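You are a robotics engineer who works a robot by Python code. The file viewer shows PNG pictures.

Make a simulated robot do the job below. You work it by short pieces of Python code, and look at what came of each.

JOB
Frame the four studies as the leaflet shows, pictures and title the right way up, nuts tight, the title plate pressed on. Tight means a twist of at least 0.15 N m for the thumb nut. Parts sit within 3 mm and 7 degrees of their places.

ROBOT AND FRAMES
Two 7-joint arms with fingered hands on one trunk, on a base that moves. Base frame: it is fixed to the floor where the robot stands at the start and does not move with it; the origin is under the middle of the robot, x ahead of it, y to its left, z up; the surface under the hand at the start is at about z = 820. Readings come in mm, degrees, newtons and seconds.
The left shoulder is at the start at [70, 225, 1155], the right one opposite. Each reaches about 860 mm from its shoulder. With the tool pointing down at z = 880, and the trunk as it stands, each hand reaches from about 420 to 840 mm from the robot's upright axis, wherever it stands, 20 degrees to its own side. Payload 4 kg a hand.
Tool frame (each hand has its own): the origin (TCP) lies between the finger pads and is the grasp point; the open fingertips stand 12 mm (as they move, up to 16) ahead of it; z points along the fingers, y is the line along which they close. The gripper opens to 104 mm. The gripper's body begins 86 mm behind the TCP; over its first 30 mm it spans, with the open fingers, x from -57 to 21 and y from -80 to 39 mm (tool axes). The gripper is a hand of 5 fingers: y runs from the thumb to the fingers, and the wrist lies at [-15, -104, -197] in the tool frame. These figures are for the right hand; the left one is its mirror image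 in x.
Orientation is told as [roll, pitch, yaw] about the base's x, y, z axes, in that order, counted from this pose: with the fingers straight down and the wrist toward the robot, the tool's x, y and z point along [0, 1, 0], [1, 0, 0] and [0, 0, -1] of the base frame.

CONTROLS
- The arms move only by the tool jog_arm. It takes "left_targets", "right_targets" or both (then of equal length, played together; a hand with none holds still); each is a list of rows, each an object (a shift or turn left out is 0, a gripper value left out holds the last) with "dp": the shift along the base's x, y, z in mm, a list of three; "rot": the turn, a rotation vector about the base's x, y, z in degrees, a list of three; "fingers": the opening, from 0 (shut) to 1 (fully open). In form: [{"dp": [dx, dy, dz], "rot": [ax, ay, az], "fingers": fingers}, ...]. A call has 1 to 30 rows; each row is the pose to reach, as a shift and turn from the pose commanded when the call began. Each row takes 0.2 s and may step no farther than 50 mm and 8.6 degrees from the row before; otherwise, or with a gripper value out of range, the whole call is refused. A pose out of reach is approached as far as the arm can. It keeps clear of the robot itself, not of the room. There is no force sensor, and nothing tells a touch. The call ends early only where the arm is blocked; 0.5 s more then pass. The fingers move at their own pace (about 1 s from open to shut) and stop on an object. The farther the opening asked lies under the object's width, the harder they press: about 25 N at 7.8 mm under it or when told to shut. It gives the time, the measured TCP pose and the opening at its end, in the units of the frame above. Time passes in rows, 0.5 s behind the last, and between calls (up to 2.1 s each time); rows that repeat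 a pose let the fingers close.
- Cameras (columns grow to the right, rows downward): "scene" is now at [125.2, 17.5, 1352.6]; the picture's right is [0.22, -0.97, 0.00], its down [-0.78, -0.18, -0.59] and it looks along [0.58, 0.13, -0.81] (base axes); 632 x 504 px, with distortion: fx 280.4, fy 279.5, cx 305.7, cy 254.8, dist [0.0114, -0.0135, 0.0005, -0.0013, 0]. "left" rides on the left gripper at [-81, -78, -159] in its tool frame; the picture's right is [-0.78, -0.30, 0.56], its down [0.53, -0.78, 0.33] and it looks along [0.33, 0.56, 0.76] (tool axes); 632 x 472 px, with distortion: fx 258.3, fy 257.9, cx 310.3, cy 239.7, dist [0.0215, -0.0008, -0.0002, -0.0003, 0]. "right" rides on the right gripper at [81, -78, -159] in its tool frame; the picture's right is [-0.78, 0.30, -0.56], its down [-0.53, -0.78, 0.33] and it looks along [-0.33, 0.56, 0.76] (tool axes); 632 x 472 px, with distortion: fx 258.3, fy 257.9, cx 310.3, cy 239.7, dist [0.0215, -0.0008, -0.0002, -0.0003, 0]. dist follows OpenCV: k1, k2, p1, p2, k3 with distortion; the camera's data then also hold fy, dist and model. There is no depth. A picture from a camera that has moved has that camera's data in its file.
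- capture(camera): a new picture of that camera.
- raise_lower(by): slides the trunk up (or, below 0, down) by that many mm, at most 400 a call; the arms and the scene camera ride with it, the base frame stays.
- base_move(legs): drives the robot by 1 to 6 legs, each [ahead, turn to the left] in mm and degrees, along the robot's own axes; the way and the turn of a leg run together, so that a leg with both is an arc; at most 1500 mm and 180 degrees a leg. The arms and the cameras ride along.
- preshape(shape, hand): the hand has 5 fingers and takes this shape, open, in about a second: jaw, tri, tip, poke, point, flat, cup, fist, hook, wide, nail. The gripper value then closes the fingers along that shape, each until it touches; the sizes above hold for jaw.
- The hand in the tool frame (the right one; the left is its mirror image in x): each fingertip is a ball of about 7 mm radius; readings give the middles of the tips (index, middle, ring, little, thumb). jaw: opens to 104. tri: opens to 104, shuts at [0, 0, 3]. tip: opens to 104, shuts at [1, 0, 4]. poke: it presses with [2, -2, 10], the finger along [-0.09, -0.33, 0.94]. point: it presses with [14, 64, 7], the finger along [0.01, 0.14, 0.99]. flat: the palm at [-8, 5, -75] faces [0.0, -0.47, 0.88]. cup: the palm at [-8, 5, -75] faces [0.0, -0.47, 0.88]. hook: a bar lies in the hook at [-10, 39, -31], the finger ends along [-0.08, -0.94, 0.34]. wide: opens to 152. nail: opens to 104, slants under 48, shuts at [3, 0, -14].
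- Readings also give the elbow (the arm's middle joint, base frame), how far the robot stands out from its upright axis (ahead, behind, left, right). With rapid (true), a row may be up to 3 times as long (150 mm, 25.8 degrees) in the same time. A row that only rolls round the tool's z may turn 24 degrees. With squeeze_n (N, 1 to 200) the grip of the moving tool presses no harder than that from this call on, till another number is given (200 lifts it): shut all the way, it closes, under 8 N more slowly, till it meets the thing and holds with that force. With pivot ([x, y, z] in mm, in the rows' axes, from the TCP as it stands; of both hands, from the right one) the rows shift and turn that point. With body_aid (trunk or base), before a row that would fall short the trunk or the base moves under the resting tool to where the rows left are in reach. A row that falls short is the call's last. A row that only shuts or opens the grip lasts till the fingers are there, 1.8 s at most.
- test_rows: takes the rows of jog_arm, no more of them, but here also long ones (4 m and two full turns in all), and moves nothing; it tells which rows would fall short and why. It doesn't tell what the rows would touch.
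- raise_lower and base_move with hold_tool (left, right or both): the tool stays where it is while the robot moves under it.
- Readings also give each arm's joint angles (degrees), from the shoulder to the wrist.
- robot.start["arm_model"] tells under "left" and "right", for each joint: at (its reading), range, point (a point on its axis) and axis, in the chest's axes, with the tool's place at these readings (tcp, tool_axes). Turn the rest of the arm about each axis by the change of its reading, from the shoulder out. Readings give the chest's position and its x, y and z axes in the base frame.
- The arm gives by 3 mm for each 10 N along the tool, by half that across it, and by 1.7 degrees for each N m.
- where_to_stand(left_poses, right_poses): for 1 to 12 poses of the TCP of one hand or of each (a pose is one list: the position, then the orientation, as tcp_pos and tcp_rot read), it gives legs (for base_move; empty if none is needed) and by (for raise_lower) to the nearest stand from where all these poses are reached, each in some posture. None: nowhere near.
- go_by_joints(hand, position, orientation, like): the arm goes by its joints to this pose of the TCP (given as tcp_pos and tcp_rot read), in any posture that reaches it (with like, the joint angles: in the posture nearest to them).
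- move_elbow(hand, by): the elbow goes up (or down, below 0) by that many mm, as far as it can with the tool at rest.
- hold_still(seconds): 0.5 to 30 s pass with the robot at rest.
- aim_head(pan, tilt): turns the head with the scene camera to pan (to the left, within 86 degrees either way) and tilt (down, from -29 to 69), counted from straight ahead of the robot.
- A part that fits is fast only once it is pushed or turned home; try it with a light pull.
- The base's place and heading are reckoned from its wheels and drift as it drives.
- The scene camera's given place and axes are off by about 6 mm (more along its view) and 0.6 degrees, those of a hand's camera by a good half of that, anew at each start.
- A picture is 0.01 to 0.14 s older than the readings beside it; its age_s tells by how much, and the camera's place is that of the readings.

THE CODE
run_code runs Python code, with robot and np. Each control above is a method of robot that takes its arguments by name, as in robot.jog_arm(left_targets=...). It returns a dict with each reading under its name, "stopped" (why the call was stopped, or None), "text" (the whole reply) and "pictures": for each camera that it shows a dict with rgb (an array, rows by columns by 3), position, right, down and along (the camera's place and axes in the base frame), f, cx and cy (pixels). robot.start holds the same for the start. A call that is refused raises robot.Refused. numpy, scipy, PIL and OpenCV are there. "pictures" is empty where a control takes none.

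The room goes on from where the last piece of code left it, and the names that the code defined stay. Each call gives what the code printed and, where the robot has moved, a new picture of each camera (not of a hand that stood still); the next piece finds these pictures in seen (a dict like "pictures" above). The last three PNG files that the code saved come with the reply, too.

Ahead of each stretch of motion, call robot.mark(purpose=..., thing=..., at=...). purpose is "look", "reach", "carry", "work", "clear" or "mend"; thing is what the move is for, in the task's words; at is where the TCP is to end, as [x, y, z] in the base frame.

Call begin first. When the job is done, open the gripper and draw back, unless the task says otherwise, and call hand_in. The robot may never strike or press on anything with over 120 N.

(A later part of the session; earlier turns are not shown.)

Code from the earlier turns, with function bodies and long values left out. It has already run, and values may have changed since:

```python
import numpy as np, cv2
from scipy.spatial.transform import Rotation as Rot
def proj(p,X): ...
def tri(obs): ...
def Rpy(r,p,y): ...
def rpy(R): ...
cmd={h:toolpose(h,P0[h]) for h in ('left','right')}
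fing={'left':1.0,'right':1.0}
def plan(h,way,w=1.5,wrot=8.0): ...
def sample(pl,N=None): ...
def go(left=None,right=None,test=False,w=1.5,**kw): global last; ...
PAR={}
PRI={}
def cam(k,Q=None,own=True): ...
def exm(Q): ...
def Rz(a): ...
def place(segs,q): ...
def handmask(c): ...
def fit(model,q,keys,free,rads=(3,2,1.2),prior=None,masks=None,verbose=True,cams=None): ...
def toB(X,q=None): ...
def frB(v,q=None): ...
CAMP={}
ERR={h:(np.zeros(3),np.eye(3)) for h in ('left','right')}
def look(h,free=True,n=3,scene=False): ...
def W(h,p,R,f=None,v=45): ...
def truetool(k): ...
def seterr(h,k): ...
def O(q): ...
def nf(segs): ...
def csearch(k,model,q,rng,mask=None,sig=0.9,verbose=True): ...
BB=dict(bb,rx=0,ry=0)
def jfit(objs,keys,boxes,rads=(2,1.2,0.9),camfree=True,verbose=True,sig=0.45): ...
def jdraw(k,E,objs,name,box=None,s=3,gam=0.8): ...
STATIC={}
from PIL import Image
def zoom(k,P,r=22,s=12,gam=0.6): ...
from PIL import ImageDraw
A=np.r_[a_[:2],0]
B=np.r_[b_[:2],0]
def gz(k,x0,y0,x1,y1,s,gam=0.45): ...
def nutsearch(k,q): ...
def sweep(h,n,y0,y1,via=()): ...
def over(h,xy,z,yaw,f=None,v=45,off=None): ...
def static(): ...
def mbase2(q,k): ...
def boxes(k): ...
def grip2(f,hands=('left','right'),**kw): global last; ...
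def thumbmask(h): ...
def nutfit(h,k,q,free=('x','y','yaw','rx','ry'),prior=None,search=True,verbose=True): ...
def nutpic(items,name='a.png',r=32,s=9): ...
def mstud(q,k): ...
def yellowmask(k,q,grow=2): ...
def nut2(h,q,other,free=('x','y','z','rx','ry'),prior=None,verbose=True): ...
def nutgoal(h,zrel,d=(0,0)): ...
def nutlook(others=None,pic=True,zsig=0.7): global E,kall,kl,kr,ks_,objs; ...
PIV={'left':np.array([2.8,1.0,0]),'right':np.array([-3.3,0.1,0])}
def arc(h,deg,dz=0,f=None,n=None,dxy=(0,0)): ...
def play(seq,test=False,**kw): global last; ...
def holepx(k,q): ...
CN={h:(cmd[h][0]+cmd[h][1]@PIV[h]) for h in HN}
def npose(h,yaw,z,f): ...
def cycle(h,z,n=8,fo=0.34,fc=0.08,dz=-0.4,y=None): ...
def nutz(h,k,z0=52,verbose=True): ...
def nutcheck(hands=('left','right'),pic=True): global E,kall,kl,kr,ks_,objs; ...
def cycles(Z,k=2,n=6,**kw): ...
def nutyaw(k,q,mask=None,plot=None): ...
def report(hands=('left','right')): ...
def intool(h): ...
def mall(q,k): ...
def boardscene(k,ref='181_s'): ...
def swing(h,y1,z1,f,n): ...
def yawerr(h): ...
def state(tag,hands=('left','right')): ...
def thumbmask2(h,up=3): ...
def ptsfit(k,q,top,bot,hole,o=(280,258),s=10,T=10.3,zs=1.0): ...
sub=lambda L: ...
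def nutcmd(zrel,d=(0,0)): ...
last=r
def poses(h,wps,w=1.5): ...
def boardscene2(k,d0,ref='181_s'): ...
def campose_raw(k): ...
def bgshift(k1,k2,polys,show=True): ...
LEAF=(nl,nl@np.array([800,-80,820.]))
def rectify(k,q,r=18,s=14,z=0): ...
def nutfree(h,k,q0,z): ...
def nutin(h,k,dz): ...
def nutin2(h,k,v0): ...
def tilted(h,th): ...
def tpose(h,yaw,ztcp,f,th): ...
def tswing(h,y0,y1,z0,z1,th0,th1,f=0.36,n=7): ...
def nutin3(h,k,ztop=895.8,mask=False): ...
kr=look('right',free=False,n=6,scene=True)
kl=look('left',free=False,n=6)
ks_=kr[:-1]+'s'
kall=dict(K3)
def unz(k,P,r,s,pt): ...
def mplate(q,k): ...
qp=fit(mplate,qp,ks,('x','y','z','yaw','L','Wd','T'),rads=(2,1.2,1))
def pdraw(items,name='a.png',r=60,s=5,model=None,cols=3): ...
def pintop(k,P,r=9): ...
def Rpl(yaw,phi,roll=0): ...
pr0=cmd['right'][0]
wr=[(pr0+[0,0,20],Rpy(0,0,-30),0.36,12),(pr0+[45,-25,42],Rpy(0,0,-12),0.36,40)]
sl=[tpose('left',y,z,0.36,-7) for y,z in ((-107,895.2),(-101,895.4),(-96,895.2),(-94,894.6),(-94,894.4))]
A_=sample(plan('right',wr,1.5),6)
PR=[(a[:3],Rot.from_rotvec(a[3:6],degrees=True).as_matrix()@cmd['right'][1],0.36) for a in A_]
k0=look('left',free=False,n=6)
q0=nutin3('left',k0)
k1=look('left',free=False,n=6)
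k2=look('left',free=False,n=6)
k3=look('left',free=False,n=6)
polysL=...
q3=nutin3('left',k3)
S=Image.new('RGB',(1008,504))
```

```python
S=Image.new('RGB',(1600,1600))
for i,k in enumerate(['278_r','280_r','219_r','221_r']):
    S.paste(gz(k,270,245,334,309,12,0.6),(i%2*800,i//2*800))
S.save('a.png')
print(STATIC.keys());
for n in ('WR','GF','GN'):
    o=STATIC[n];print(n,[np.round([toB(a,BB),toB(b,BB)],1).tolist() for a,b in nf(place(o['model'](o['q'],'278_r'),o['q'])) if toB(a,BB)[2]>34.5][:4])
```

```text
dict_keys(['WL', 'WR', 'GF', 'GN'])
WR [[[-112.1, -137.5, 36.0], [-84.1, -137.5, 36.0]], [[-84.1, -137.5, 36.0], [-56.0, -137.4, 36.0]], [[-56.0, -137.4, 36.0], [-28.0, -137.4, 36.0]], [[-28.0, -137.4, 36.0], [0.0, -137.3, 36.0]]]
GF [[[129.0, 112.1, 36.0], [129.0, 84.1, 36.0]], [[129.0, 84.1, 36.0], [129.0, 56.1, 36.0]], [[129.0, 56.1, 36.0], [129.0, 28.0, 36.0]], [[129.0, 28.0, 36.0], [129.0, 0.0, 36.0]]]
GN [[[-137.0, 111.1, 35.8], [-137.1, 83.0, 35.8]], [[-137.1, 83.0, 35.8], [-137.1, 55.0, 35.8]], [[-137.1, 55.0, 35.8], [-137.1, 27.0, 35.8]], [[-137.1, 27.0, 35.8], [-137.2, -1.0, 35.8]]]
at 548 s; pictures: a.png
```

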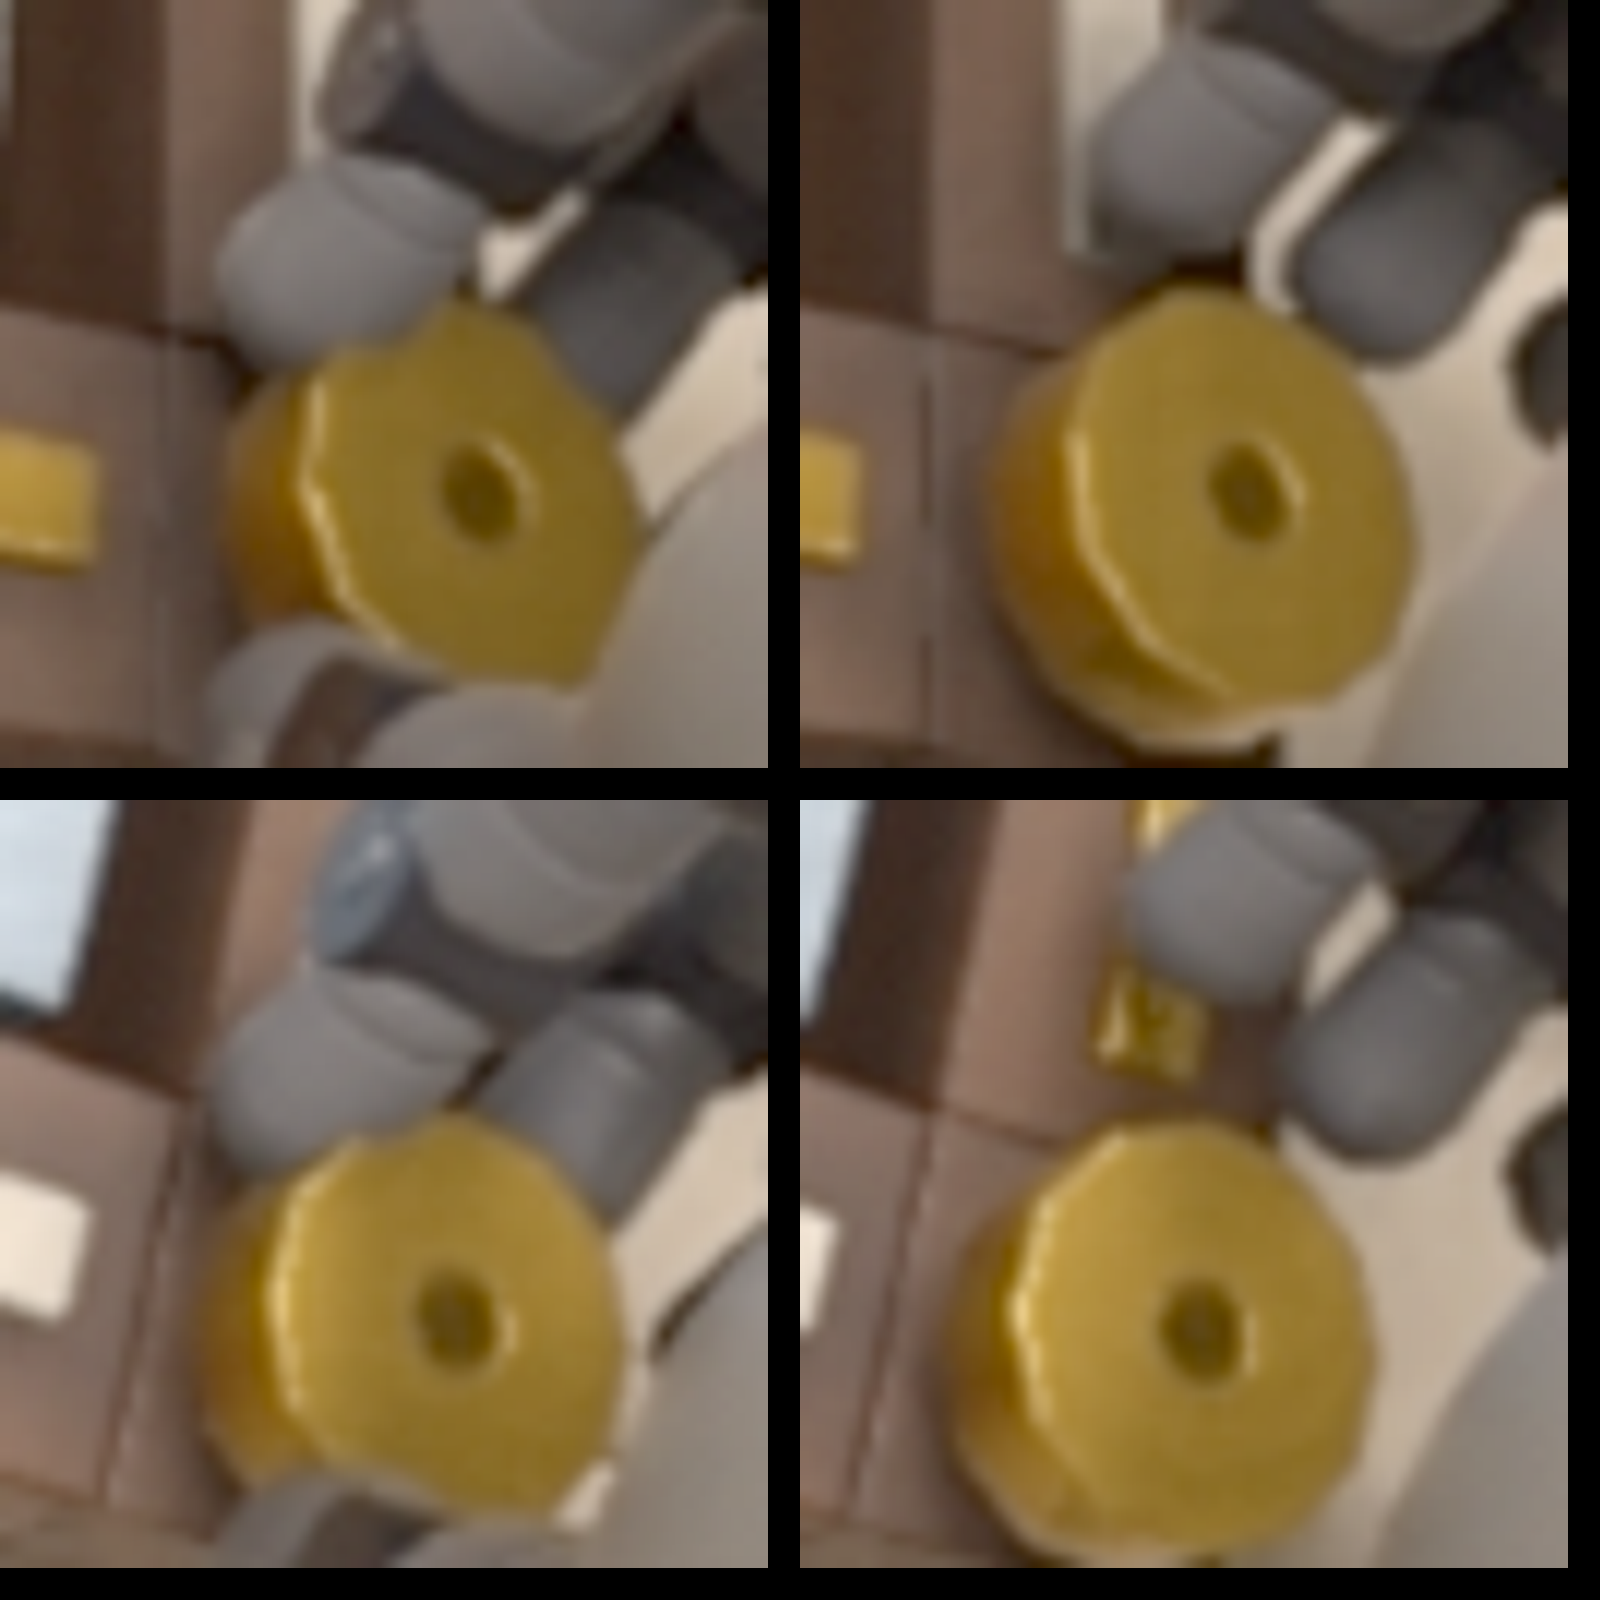

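```python
pl,Rl=cmd['left']
wl=[(pl+[0,0,24],Rl,0.36,14),(np.array([640,318,940.]),Rpy(0,0,-100),0.36,45)]
if go(left=wl,test=True):
    robot.mark(purpose='clear',thing='far-left thumb nut',at=[640,318,940])
    go(left=wl)
    ch0=last['chest_pos'] if 'chest_pos' in last else None
    print([k for k in last if 'chest' in k or 'base' in k])
    before={k:last[k] for k in last if ('chest' in k or 'base' in k or 'tcp' in k)}
    robot.mark(purpose='reach',thing='title plate',at=[357,-113,905])
    r=robot.base_move(legs=[[-130,0]]);last=r
    print(before);print({k:r[k] for k in r if ('chest' in k or 'base' in k or 'tcp' in k)},r['stopped'])
```

```text
6 rows: every row is in reach
left cmd [640. 318. 940.] [   0.    0. -100.] read [639.7, 321.1, 941.0] [0.3, 0.1, -100.0] grip 37.5 q [37.3, 44.2, -29.1, 73.1, 88.6, -94.9, -89.2] t 549.6
['chest position', 'chest axes']
{'left_tcp_pos': [639.7, 321.1, 941.0], 'left_tcp_rot': [0.3, 0.1, -100.0], 'right_tcp_pos': [461.5, 7.7, 935.9], 'right_tcp_rot': [0.1, -0.1, -12.1], 'chest position': [130.0, -0.1, 1307.5], 'chest axes': [[1.0, -0.0033, -0.0002], [0.0033, 1.0, -0.0002], [0.0002, 0.0002, 1.0]]}
{'left_tcp_pos': [510.9, 321.7, 938.3], 'left_tcp_rot': [0.3, 0.0, -100.0], 'right_tcp_pos': [331.6, 10.2, 936.0], 'right_tcp_rot': [0.1, 0.0, -11.9], 'chest position': [2.5, 1.3, 1306.4], 'chest axes': [[1.0, -0.0006, -0.0009], [0.0006, 1.0, -0.0004], [0.0009, 0.0004, 1.0]]} None
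at 551 s; pictures: scene, right, left
```

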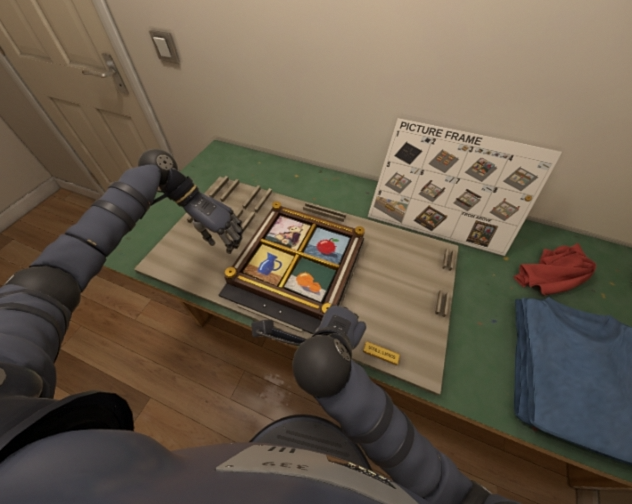

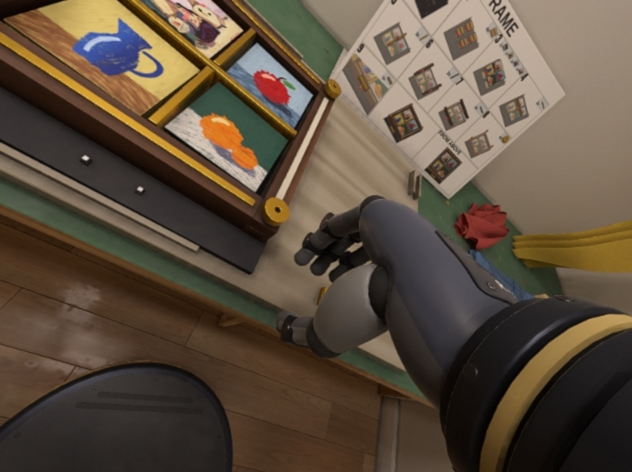

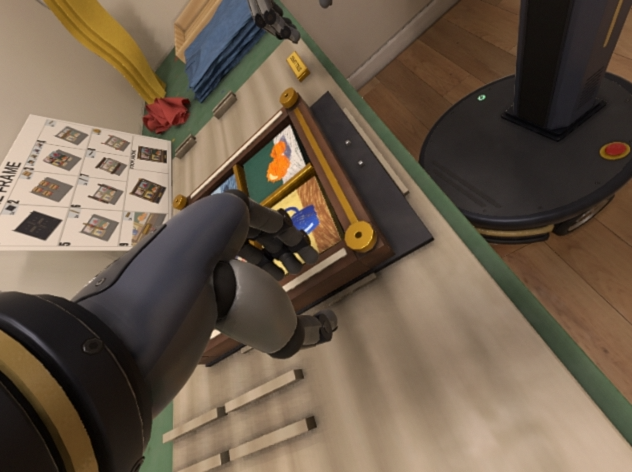

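```python
for h in cmd: cmd[h]=(cmd[h][0]+[-130,0,0],cmd[h][1])
CH=np.array([0,0,1305.])
def look3(n=4,st=2.5,sr=0.2,scene=True):
    global kl,kr,ks_,kall
    kr=look('right',free=False,scene=scene,n=n);kl=look('left',free=False,n=n);ks_=kr[:-1]+'s';kall={'left':kl,'right':kr}
    for k in (kl,kr)+((ks_,) if scene else ()):
        for i in range(3): PRI[f'{k}t{i}']=(0.0,st);PRI[f'{k}r{i}']=(0.0,sr)
look3()
objs=static();E=jfit(objs,[kl,kr,ks_],boxes,rads=(4,3,2,1.2,0.9))
for h in kall: seterr(h,kall[h]);print(h,ERR[h][0].round(2),Rot.from_matrix(ERR[h][1]).as_rotvec(degrees=True).round(2))
for b in (22,-22):
    ob=[(cam(k),pintop(k,frB([-167,b,6],BB),r=6)) for k in (kl,kr)];P_,e=tri(ob);print(toB(P_,BB).round(2),e)
jdraw(kr,E,objs,'a.png',box=(0,0,360,290),s=4,gam=0.7)
qp2=fit(mplate,qp,[kl,ks_],('x','y','yaw'),rads=(2,1.2,1))
pdraw([(kl,qp2),(ks_,qp2)],name='b.png',r=28,s=10)
```

```text
286_r tool [331.12  11.18 934.71] [  0.08  -0.01 -11.91] cmd-meas [-0.67 -4.14  1.49] [-0.07  0.03 -0.09] tips [[6.8, 25.7, 4.2], [-10.9, 26.8, 4.3], [-27.8, 26.4, 0.0], [-41.8, 28.6, -12.0], [0.6, -27.1, 2.6]] w 37.7
287_l tool [511.34 323.7  939.07] [  0.11   0.06 -99.91] cmd-meas [-1.34 -5.7   0.93] [-0.04  0.12 -0.09] tips [[-6.3, 25.7, 4.0], [11.2, 25.8, 3.9], [27.4, 27.2, 1.0], [43.2, 28.6, -13.1], [0.5, -27.0, 3.3]] w 37.5
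287_l [-3.6  -0.81 -2.07 -0.42 -0.04  0.1 ]
286_r [-2.83 -4.24 -0.78 -0.08 -0.51  0.34]
286_s [-2.7  -0.42  0.54  0.01 -0.03 -0.03]
board {} {'287_l': (54, 0.67), '286_r': (33, 0.43), '286_s': (10, 0.41)}
can {} {'287_l': (78, 0.44), '286_r': (222, 0.52), '286_s': (9, 0.82)}
WL {} {'287_l': (234, 0.3), '286_s': (115, 0.16)}
WR {} {'287_l': (237, 0.23), '286_r': (302, 0.25)}
GF {} {'287_l': (5, 0.73), '286_r': (229, 0.18), '286_s': (33, 0.22)}
GN {} {'287_l': (364, 0.2), '286_r': (752, 0.11), '286_s': (30, 0.37)}
left [ 1.99 -3.88  2.28] [ 0.37  0.16 -0.19]
right [ 0.15 -0.04  1.59] [ 0.01  0.53 -0.43]
[-166.74   20.47    4.11] [0.29, 0.48]
[-166.63  -23.69    4.07] [0.37, 0.58]
a.png box (0, 0, 360, 290) scale 4
{'x': (355.35, 0.14), 'y': (-111.95, 0.31), 'yaw': (-9.64, 0.39)} {'287_l': (28, 0.31), '286_s': (56, 0.13)}
at 551 s; pictures: a.png, b.png
```

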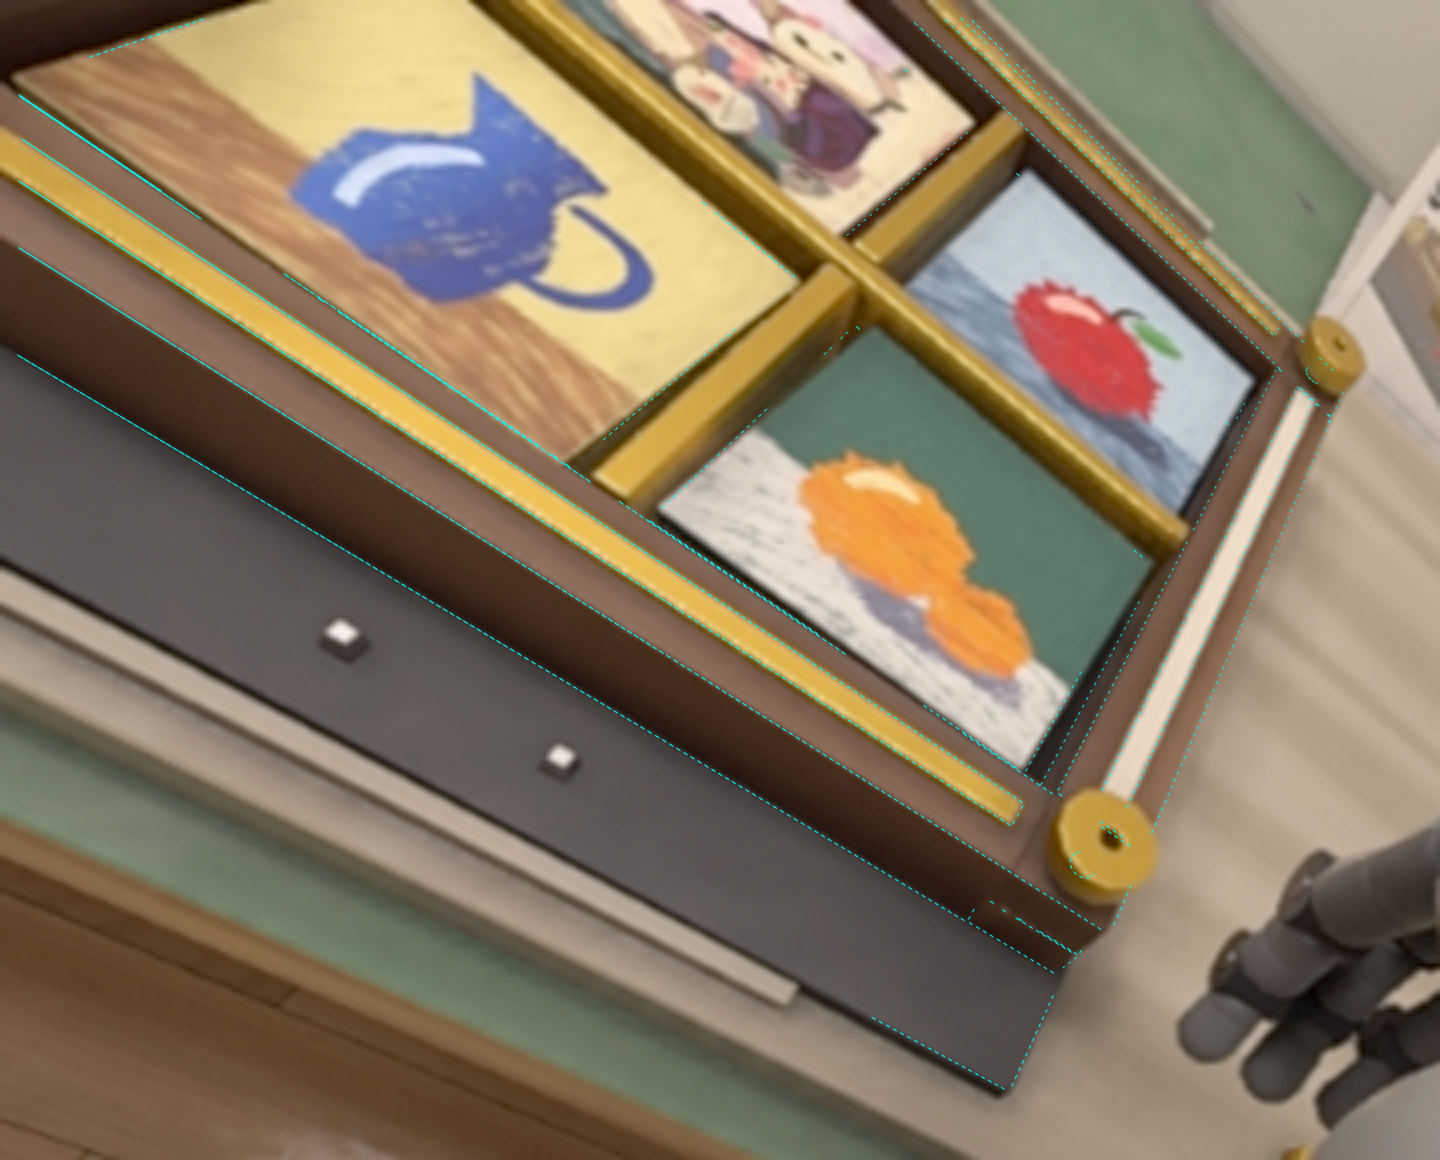

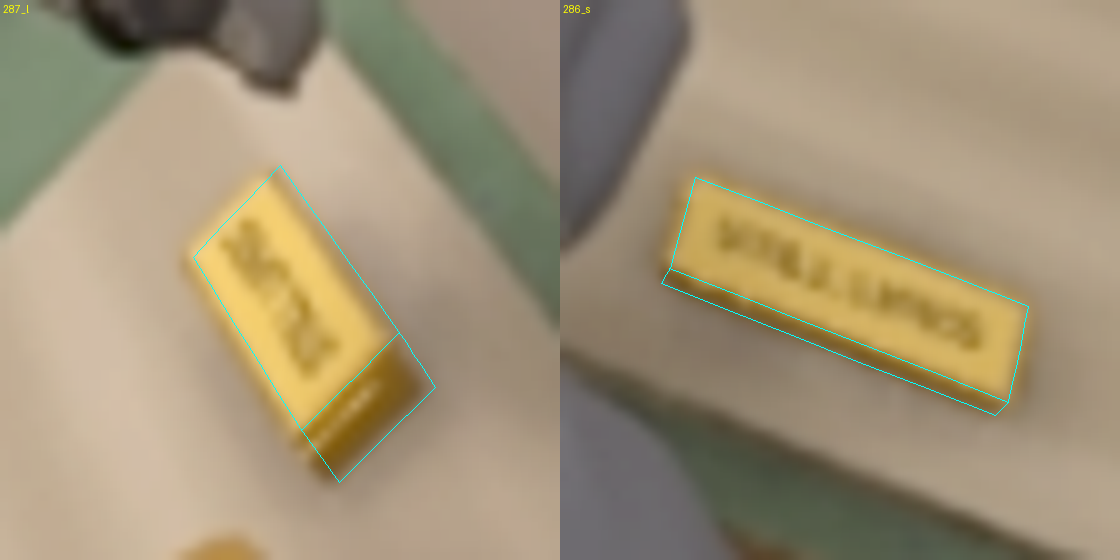

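```python
robot.mark(purpose='reach',thing='title plate',at=[357,-113,900])
r=robot.preshape(shape='tip',hand='right');last=r;fing['right']=1.0
print(r['right_fingertips'],r['right_grip_width'],r['right_tcp_pos'])
k=look('right',free=False,scene=True);kl=look('left',free=False)
S=Image.new('RGB',(1500,800));S.paste(gz(k,200,140,450,400,3,0.7),(0,0));S.paste(gz(kl,230,0,350,100,6,0.7),(770,0));S.save('a.png')
```

```text
[[0.7, 57.6, 2.3], [-9.3, -4.6, -43.7], [-25.5, -7.1, -53.6], [-37.2, -9.1, -59.4], [0.6, -59.5, 1.6]] 92.9 [331.2, 10.0, 936.6]
288_r tool [332.18  11.24 935.95] [  0.09  -0.06 -11.96] cmd-meas [-1.73 -4.21  0.25] [-0.08  0.08 -0.04] tips [[0.7, 57.6, 2.3], [-9.3, -4.6, -43.7], [-25.5, -7.1, -53.6], [-37.2, -9.1, -59.4], [0.6, -59.5, 1.6]] w 92.9
289_l tool [509.59 323.75 939.93] [  0.24   0.01 -99.95] cmd-meas [ 0.41 -5.75  0.07] [ 0.03  0.24 -0.05] tips [[-6.3, 25.7, 4.0], [11.2, 25.8, 3.9], [27.4, 27.2, 1.0], [43.2, 28.6, -13.1], [0.5, -27.0, 3.3]] w 37.5
at 556 s; pictures: scene, right, a.png
```

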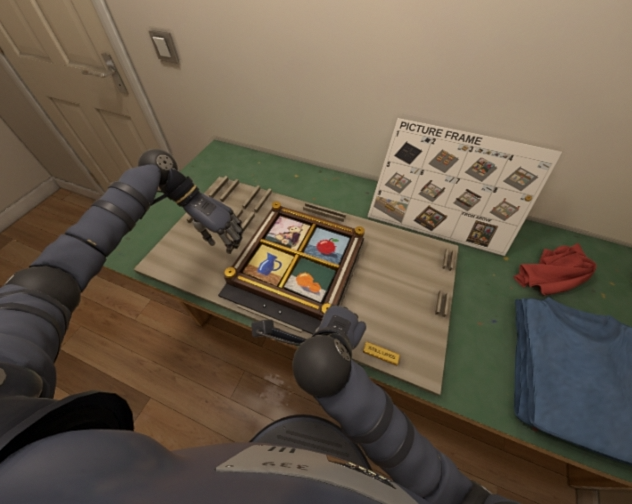

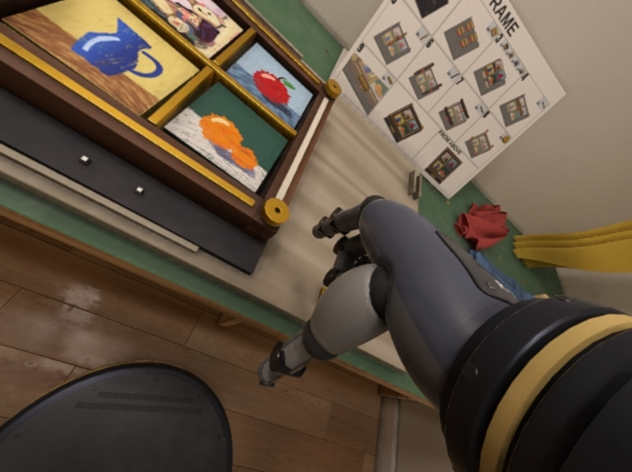

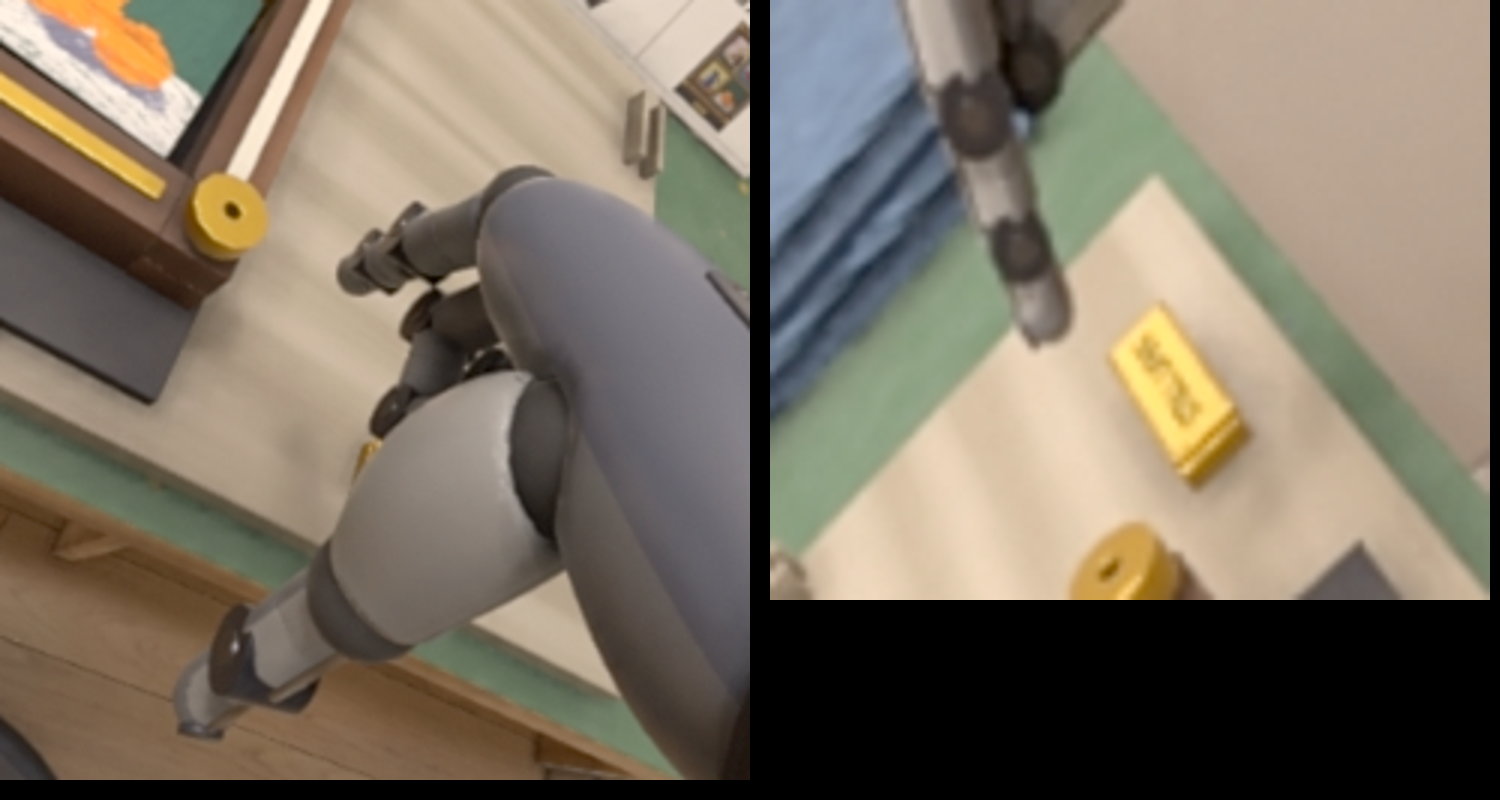

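```python
ERR['right']=(np.array([0.3,0.0,0.3]),np.eye(3))
PHI=12;RP=Rpl(80,PHI)
TIPO=np.array([0.6,-0.7,2.0])   # pinch midpoint in tool
def pinch_at(P,R_,f,v): return W('right',np.array(P)-R_@TIPO,R_,f,v)
pc=np.array([356.3,-112.3,849.0])
wr=[pinch_at(pc+[-4,30,70],Rpl(60,8),0.95,45),pinch_at(pc+[0,0,30],RP,0.92,25)]
ok=go(right=wr+[pinch_at(pc,RP,0.92,25),pinch_at(pc+[0,0,40],RP,0.92,25),pinch_at(frB([-185,-133,65],BB),RP,0.92,45),pinch_at(frB([-170,0,50],BB),RP,0.92,45),pinch_at(frB([-167,0,10],BB),RP,0.92,45)],test=True)
if ok:
    robot.mark(purpose='reach',thing='title plate',at=wr[-1][0].round(1).tolist())
    go(right=wr);look3()
```

```text
24 rows: every row is in reach
right cmd [ 356.9 -111.6  881.4] [-12.   0.  80.] read [358.0, -107.5, 880.2] [-12.2, -0.2, 80.0] grip 92.0 q [23.8, 53.1, -63.5, 124.3, 44.1, -46.4, -20.5] t 561.5
290_r tool [ 357.74 -109.08  880.86] [-12.25  -0.29  79.99] cmd-meas [-0.85 -2.56  0.52] [-0.24  0.3   0.01] tips [[-0.1, 55.2, 3.4], [-8.7, -3.6, -47.6], [-24.7, -6.6, -54.6], [-35.9, -8.1, -61.2], [0.4, -55.7, 3.0]] w 92.0
291_l tool [509.51 323.68 940.12] [  0.24   0.02 -99.94] cmd-meas [ 0.49 -5.68 -0.12] [ 0.02  0.24 -0.06] tips [[-6.3, 25.7, 4.0], [11.2, 25.8, 3.9], [27.4, 27.2, 1.0], [43.2, 28.6, -13.1], [0.5, -27.0, 3.3]] w 37.5
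at 561 s; pictures: scene, right
```

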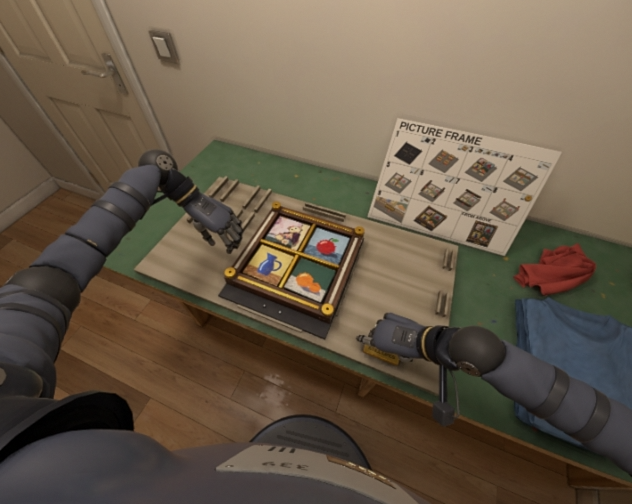

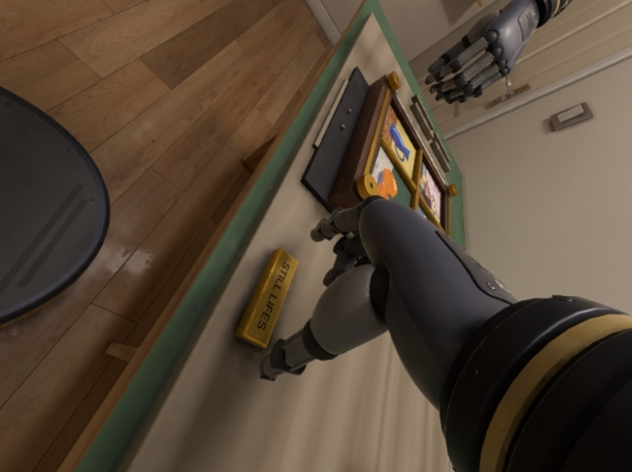

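```python
objs=static();E=jfit(objs,[kl,kr,ks_],boxes,rads=(4,3,2,1.2,0.9))
print('tool',truetool(kr)[0].round(2),rpy(truetool(kr)[1]).round(2))
ZM=np.zeros((472,632),np.uint8)
q=csearch(kr,mplate,dict(qp,z=851.0),dict(u=(5,1),v=(5,1),yaw=(2,1)),mask=ZM)
q=fit(mplate,q,[kr],('x','y','yaw'),rads=(2,1.2,1),masks={kr:ZM})
qz=fit(mplate,q,[kr],('x','y','z','yaw','T'),rads=(1.2,1),masks={kr:ZM})
qd=fit(mplate,q,[kr],('x','y','yaw','L','Wd','T'),rads=(1.2,1),masks={kr:ZM})
ql_=fit(mplate,q,[kl],('x','y','yaw'),rads=(2,1.2,1))
pdraw([(kr,q),(kr,qd),(kl,q)],r=60,s=5)
t,Rr=truetool(kr)
for qq in (q,qz,qd): print((O(qq)-(t+Rr@TIPO)).round(2))
```

```text
291_l [-0.4  -1.24 -3.17 -0.33  0.12  0.12]
290_r [ 0.76  1.38 -7.05 -0.11 -1.63  0.26]
290_s [-1.85 -0.02  1.77 -0.2  -0.03  0.14]
board {} {'291_l': (54, 0.65), '290_r': (35, 0.32), '290_s': (12, 0.7)}
can {} {'291_l': (81, 0.43), '290_r': (22, 0.46), '290_s': (163, 0.56)}
WL {} {'291_l': (231, 0.3), '290_r': (146, 0.44), '290_s': (114, 0.15)}
WR {} {'291_l': (245, 0.25), '290_r': (24, 0.26), '290_s': (205, 0.28)}
GF {} {'291_l': (8, 0.79), '290_r': (37, 0.35), '290_s': (190, 0.15)}
GN {} {'291_l': (363, 0.21), '290_r': (274, 0.23), '290_s': (254, 0.16)}
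tool [ 362.24 -107.4   877.33] [-13.88  -0.46  80.25]
coarse {'u': np.float64(0.0), 'v': np.float64(2.0), 'yaw': np.float64(1.0)}
{'x': (358.34, 0.05), 'y': (-110.72, 0.07), 'yaw': (-9.31, 0.13)} {'290_r': (152, 0.32)}
{'x': (355.61, 0.45), 'y': (-111.17, 0.1), 'z': (854.51, 0.63), 'yaw': (-9.42, 0.1), 'T': (10.26, 0.18)} {'290_r': (143, 0.1)}
{'x': (358.1, 0.05), 'y': (-111.11, 0.1), 'yaw': (-9.44, 0.1), 'L': (77.39, 0.2), 'Wd': (23.21, 0.09), 'T': (10.48, 0.17)} {'290_r': (153, 0.1)}
{'x': (357.63, 0.25), 'y': (-113.29, 0.73), 'yaw': (-7.77, 0.64)} {'291_l': (24, 0.23)}
[ -3.69  -2.66 -24.24]
[ -6.41  -3.11 -20.73]
[ -3.92  -3.05 -24.24]
at 561 s; pictures: a.png
```

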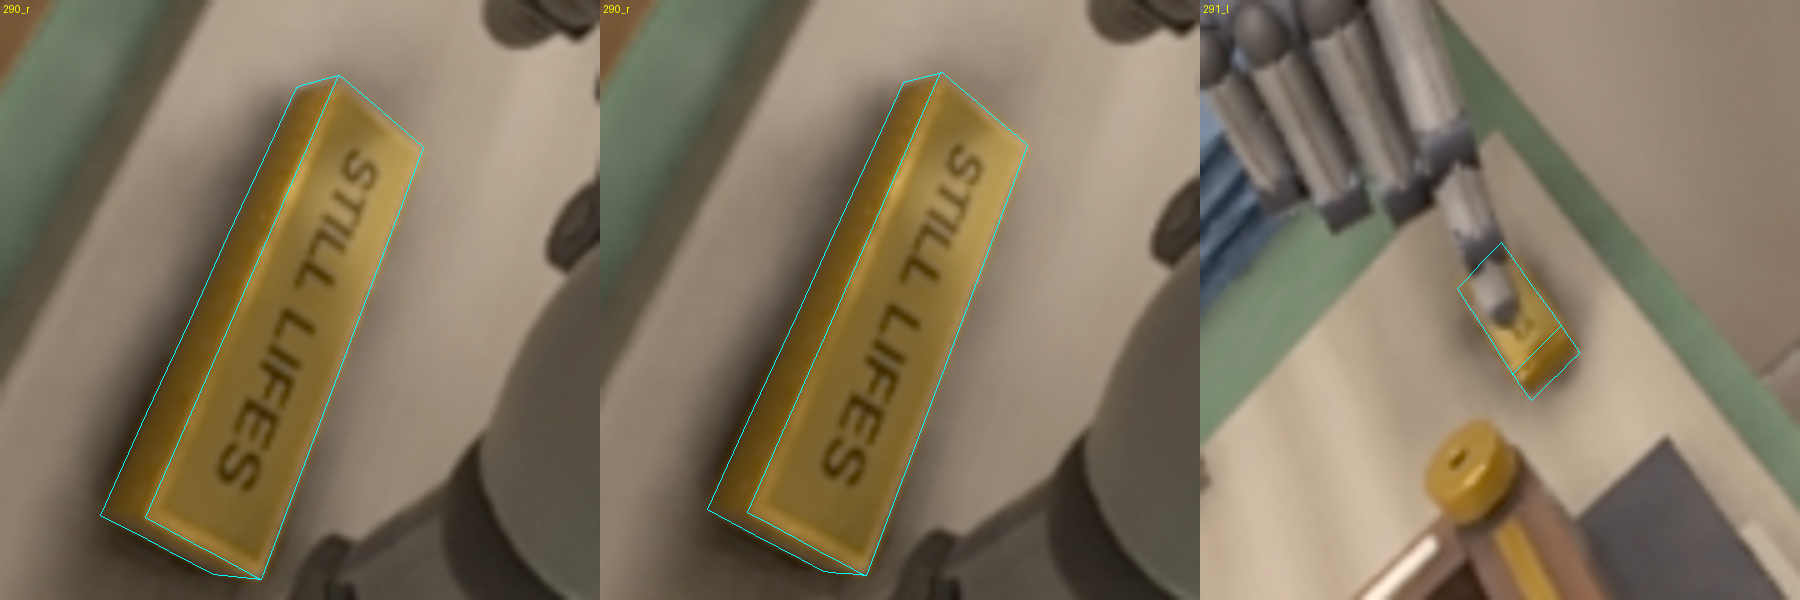

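```python
for b in 'tr':
    for i in range(3): PAR[f'{kr}{b}{i}']=0.0
CAMP.pop(kr,None)
t,Rr=truetool(kr);print('tool',t.round(2),rpy(Rr).round(2))
q=csearch(kr,mplate,dict(qp,z=851.0),dict(u=(5,1),v=(5,1),yaw=(2,1)),mask=ZM)
qd=fit(mplate,q,[kr],('x','y','yaw','L','Wd','T'),rads=(2,1.2,1),masks={kr:ZM})
print((O(qd)-(t+Rr@TIPO)).round(2))
qf=fit(mplate,dict(qd),[kr],('x','y','yaw','rx','ry','Wd','T'),rads=(1.2,1),masks={kr:ZM})
# overlay with the hand's tips, moved into the plate-registered frame of each far camera
S=Image.new('RGB',(1600,800))
for i,k in enumerate([kl,ks_]):
    qk=fit(mplate,dict(qd,x=357.3,y=-112.5),[k],('x','y'),rads=(2,1.2,1));d=O(qk)-O(qd)
    im,(x0,y0)=zoom(k,O(qk)+[0,0,12],r=25,s=16,gam=0.7);dr=ImageDraw.Draw(im)
    for a,b in nf(place(mplate(qk,k),qk)):
        u=(proj(cam(k),np.array([a,b]))-[x0,y0]+0.5)*16;dr.line([tuple(x) for x in u],fill=(0,255,255))
    for j in (0,4):
        P_=t+Rr@np.array(last['right_fingertips'][j])+d;u=(proj(cam(k),P_[None])[0]-[x0,y0]+0.5)*16;r_=7*cam(k)['f']/((P_-cam(k)['position'])@cam(k)['along'])*16
        dr.ellipse([u[0]-r_,u[1]-r_,u[0]+r_,u[1]+r_],outline=(255,0,0))
    S.paste(im,(800*i,0))
S.save('a.png')
```

```text
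tool [ 357.74 -109.08  880.86] [-12.25  -0.29  79.99]
coarse {'u': np.float64(-3.0), 'v': np.float64(1.0), 'yaw': np.float64(1.0)}
{'x': (355.41, 0.05), 'y': (-111.56, 0.09), 'yaw': (-9.58, 0.1), 'L': (78.83, 0.19), 'Wd': (23.29, 0.09), 'T': (11.25, 0.18)} {'290_r': (154, 0.09)}
[ -2.05  -1.83 -27.78]
{'x': (355.41, 0.05), 'y': (-111.54, 0.07), 'yaw': (-9.56, 0.19), 'rx': (0.04, 0.29), 'ry': (-0.4, 1.1), 'Wd': (23.19, 0.28), 'T': (11.38, 0.41)} {'290_r': (153, 0.09)}
{'x': (357.43, 0.26), 'y': (-111.79, 0.64)} {'291_l': (27, 0.35)}
{'x': (355.44, 0.22), 'y': (-112.25, 0.49)} {'290_s': (44, 0.24)}
at 561 s; pictures: a.png
```

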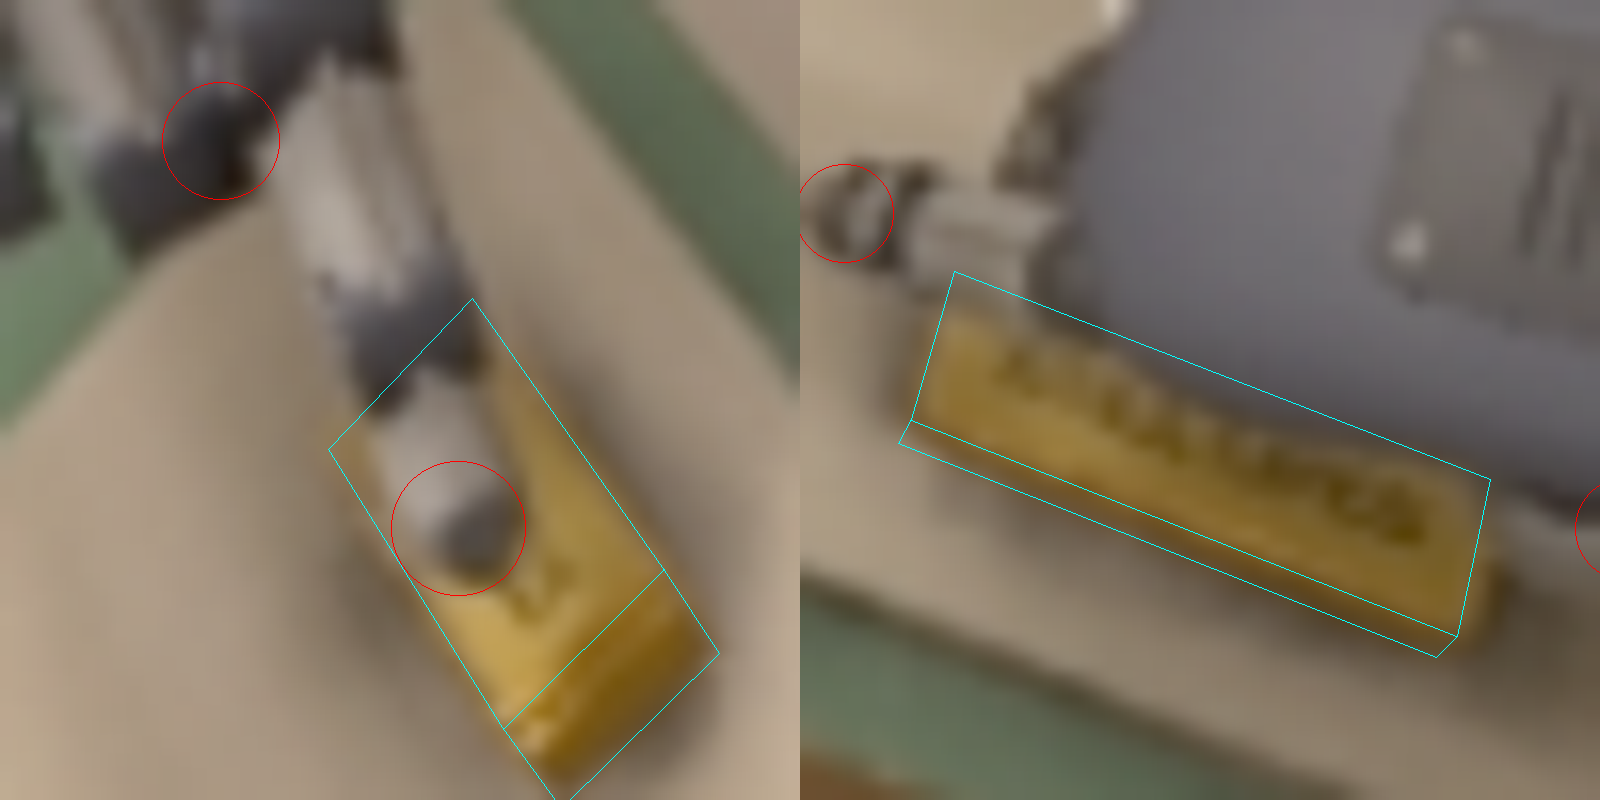

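```python
p0=cmd['right'][0];Rg=Rz(0.4)@cmd['right'][1]
g=p0+np.array([-2.2,-2.0,-28.9])
robot.mark(purpose='reach',thing='title plate',at=g.round(1).tolist())
go(right=[(np.r_[g[:2],p0[2]-14],Rg,0.88,14),(g,Rg,0.88,7)])
kr=look('right',free=False,n=4);t,Rr=truetool(kr)
q=fit(mplate,qd,[kr],('x','y','yaw'),rads=(3,2,1.2,1),masks={kr:handmask('r')*0})
tips=np.array(last['right_fingertips']);mid=t+Rr@((tips[0]+tips[4])/2);d=O(q)-mid;print('plate-mid a,b,z',(d@A).round(2),(d@B).round(2),d[2].round(2))
pdraw([(kr,q)],r=80,s=6)
```

```text
right cmd [ 354.7 -113.6  852.5] [-12.    0.   80.4] read [355.6, -109.7, 851.8] [-11.7, 0.0, 80.4] grip 93.7 q [22.4, 52.0, -65.0, 120.0, 43.8, -42.9, -23.1] t 562.7
292_r tool [ 354.24 -111.01  850.67] [-11.67   0.04  80.36] cmd-meas [ 0.45 -2.63  1.81] [-0.02 -0.33  0.04] tips [[-0.4, 53.1, 4.6], [-8.7, -3.6, -47.6], [-24.7, -6.6, -54.6], [-35.9, -8.1, -61.2], [-0.4, -54.1, 2.2]] w 93.7
{'x': (353.56, 0.08), 'y': (-112.12, 0.1), 'yaw': (-7.36, 0.17)} {'292_r': (78, 0.33)}
plate-mid a,b,z -1.56 -0.71 3.58
at 563 s; pictures: scene, right, a.png
```

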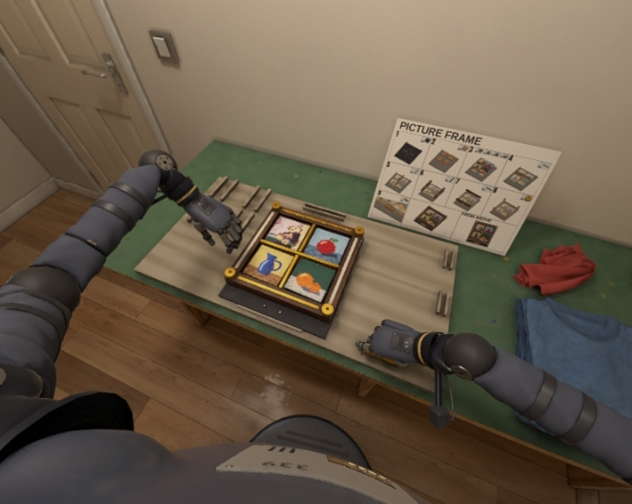

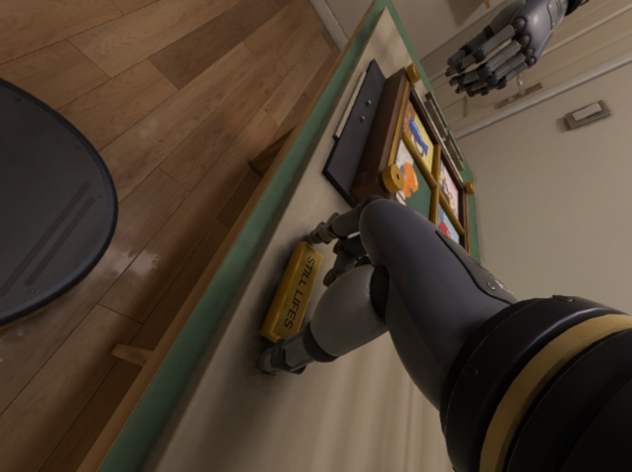

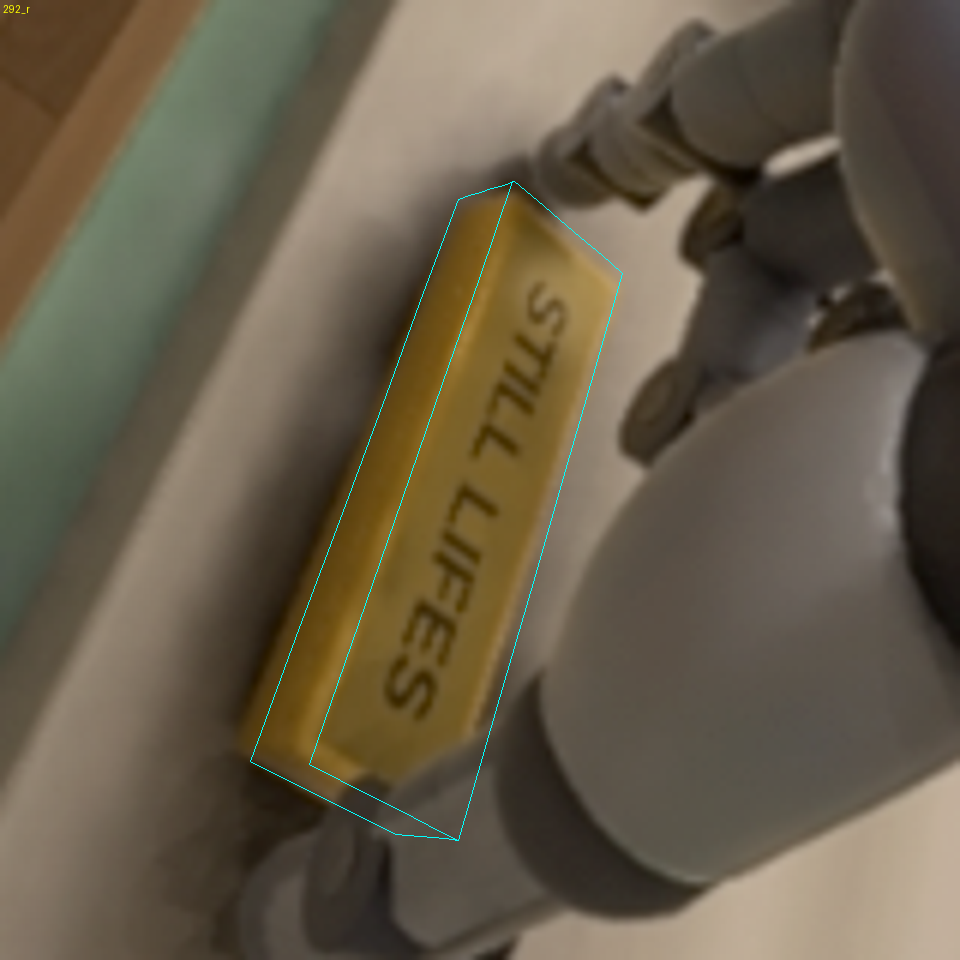

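```python
def tipmask():
    m=np.zeros((472,632),np.uint8)
    cv2.fillPoly(m,[np.array([(276,339),(283,339),(298,329),(306,322),(312,300),(325,280),(325,262),(335,248),(312,246),(306,232),(340,190),(632,190),(632,472),(250,472),(250,352),(270,346)],np.int32)],1);return m
TM=tipmask()
def platefit(k,q0,free=('x','y','z','yaw'),rng=dict(u=(4,1),v=(4,1),z=(2,1)),prior=None,mask=None,verbose=True):
    m=TM if mask is None else mask
    q=csearch(k,mplate,q0,rng,mask=m,verbose=False)
    q=fit(mplate,q,[k],free,rads=(2,1.2,1),masks={k:m},prior=prior,verbose=verbose)
    t,Rr=truetool(k);tips=np.array(last['right_fingertips']);mid=t+Rr@((tips[0]+tips[4])/2);d=O(q)-mid
    print('plate top - pinch mid: a,b,z',(d@A).round(2),(d@B).round(2),d[2].round(2),'yaw',round(q['yaw'],2),'tool yaw',rpy(Rr)[2].round(2));return q
q=platefit(kr,qd)
pdraw([(kr,q)],r=80,s=6)
```

```text
{'x': (354.14, 0.22), 'y': (-111.92, 0.1), 'z': (848.87, 0.29), 'yaw': (-9.99, 0.11)} {'292_r': (123, 0.13)}
plate top - pinch mid: a,b,z -1.03 -0.41 1.45 yaw -9.99 tool yaw 80.36
at 563 s; pictures: a.png
```

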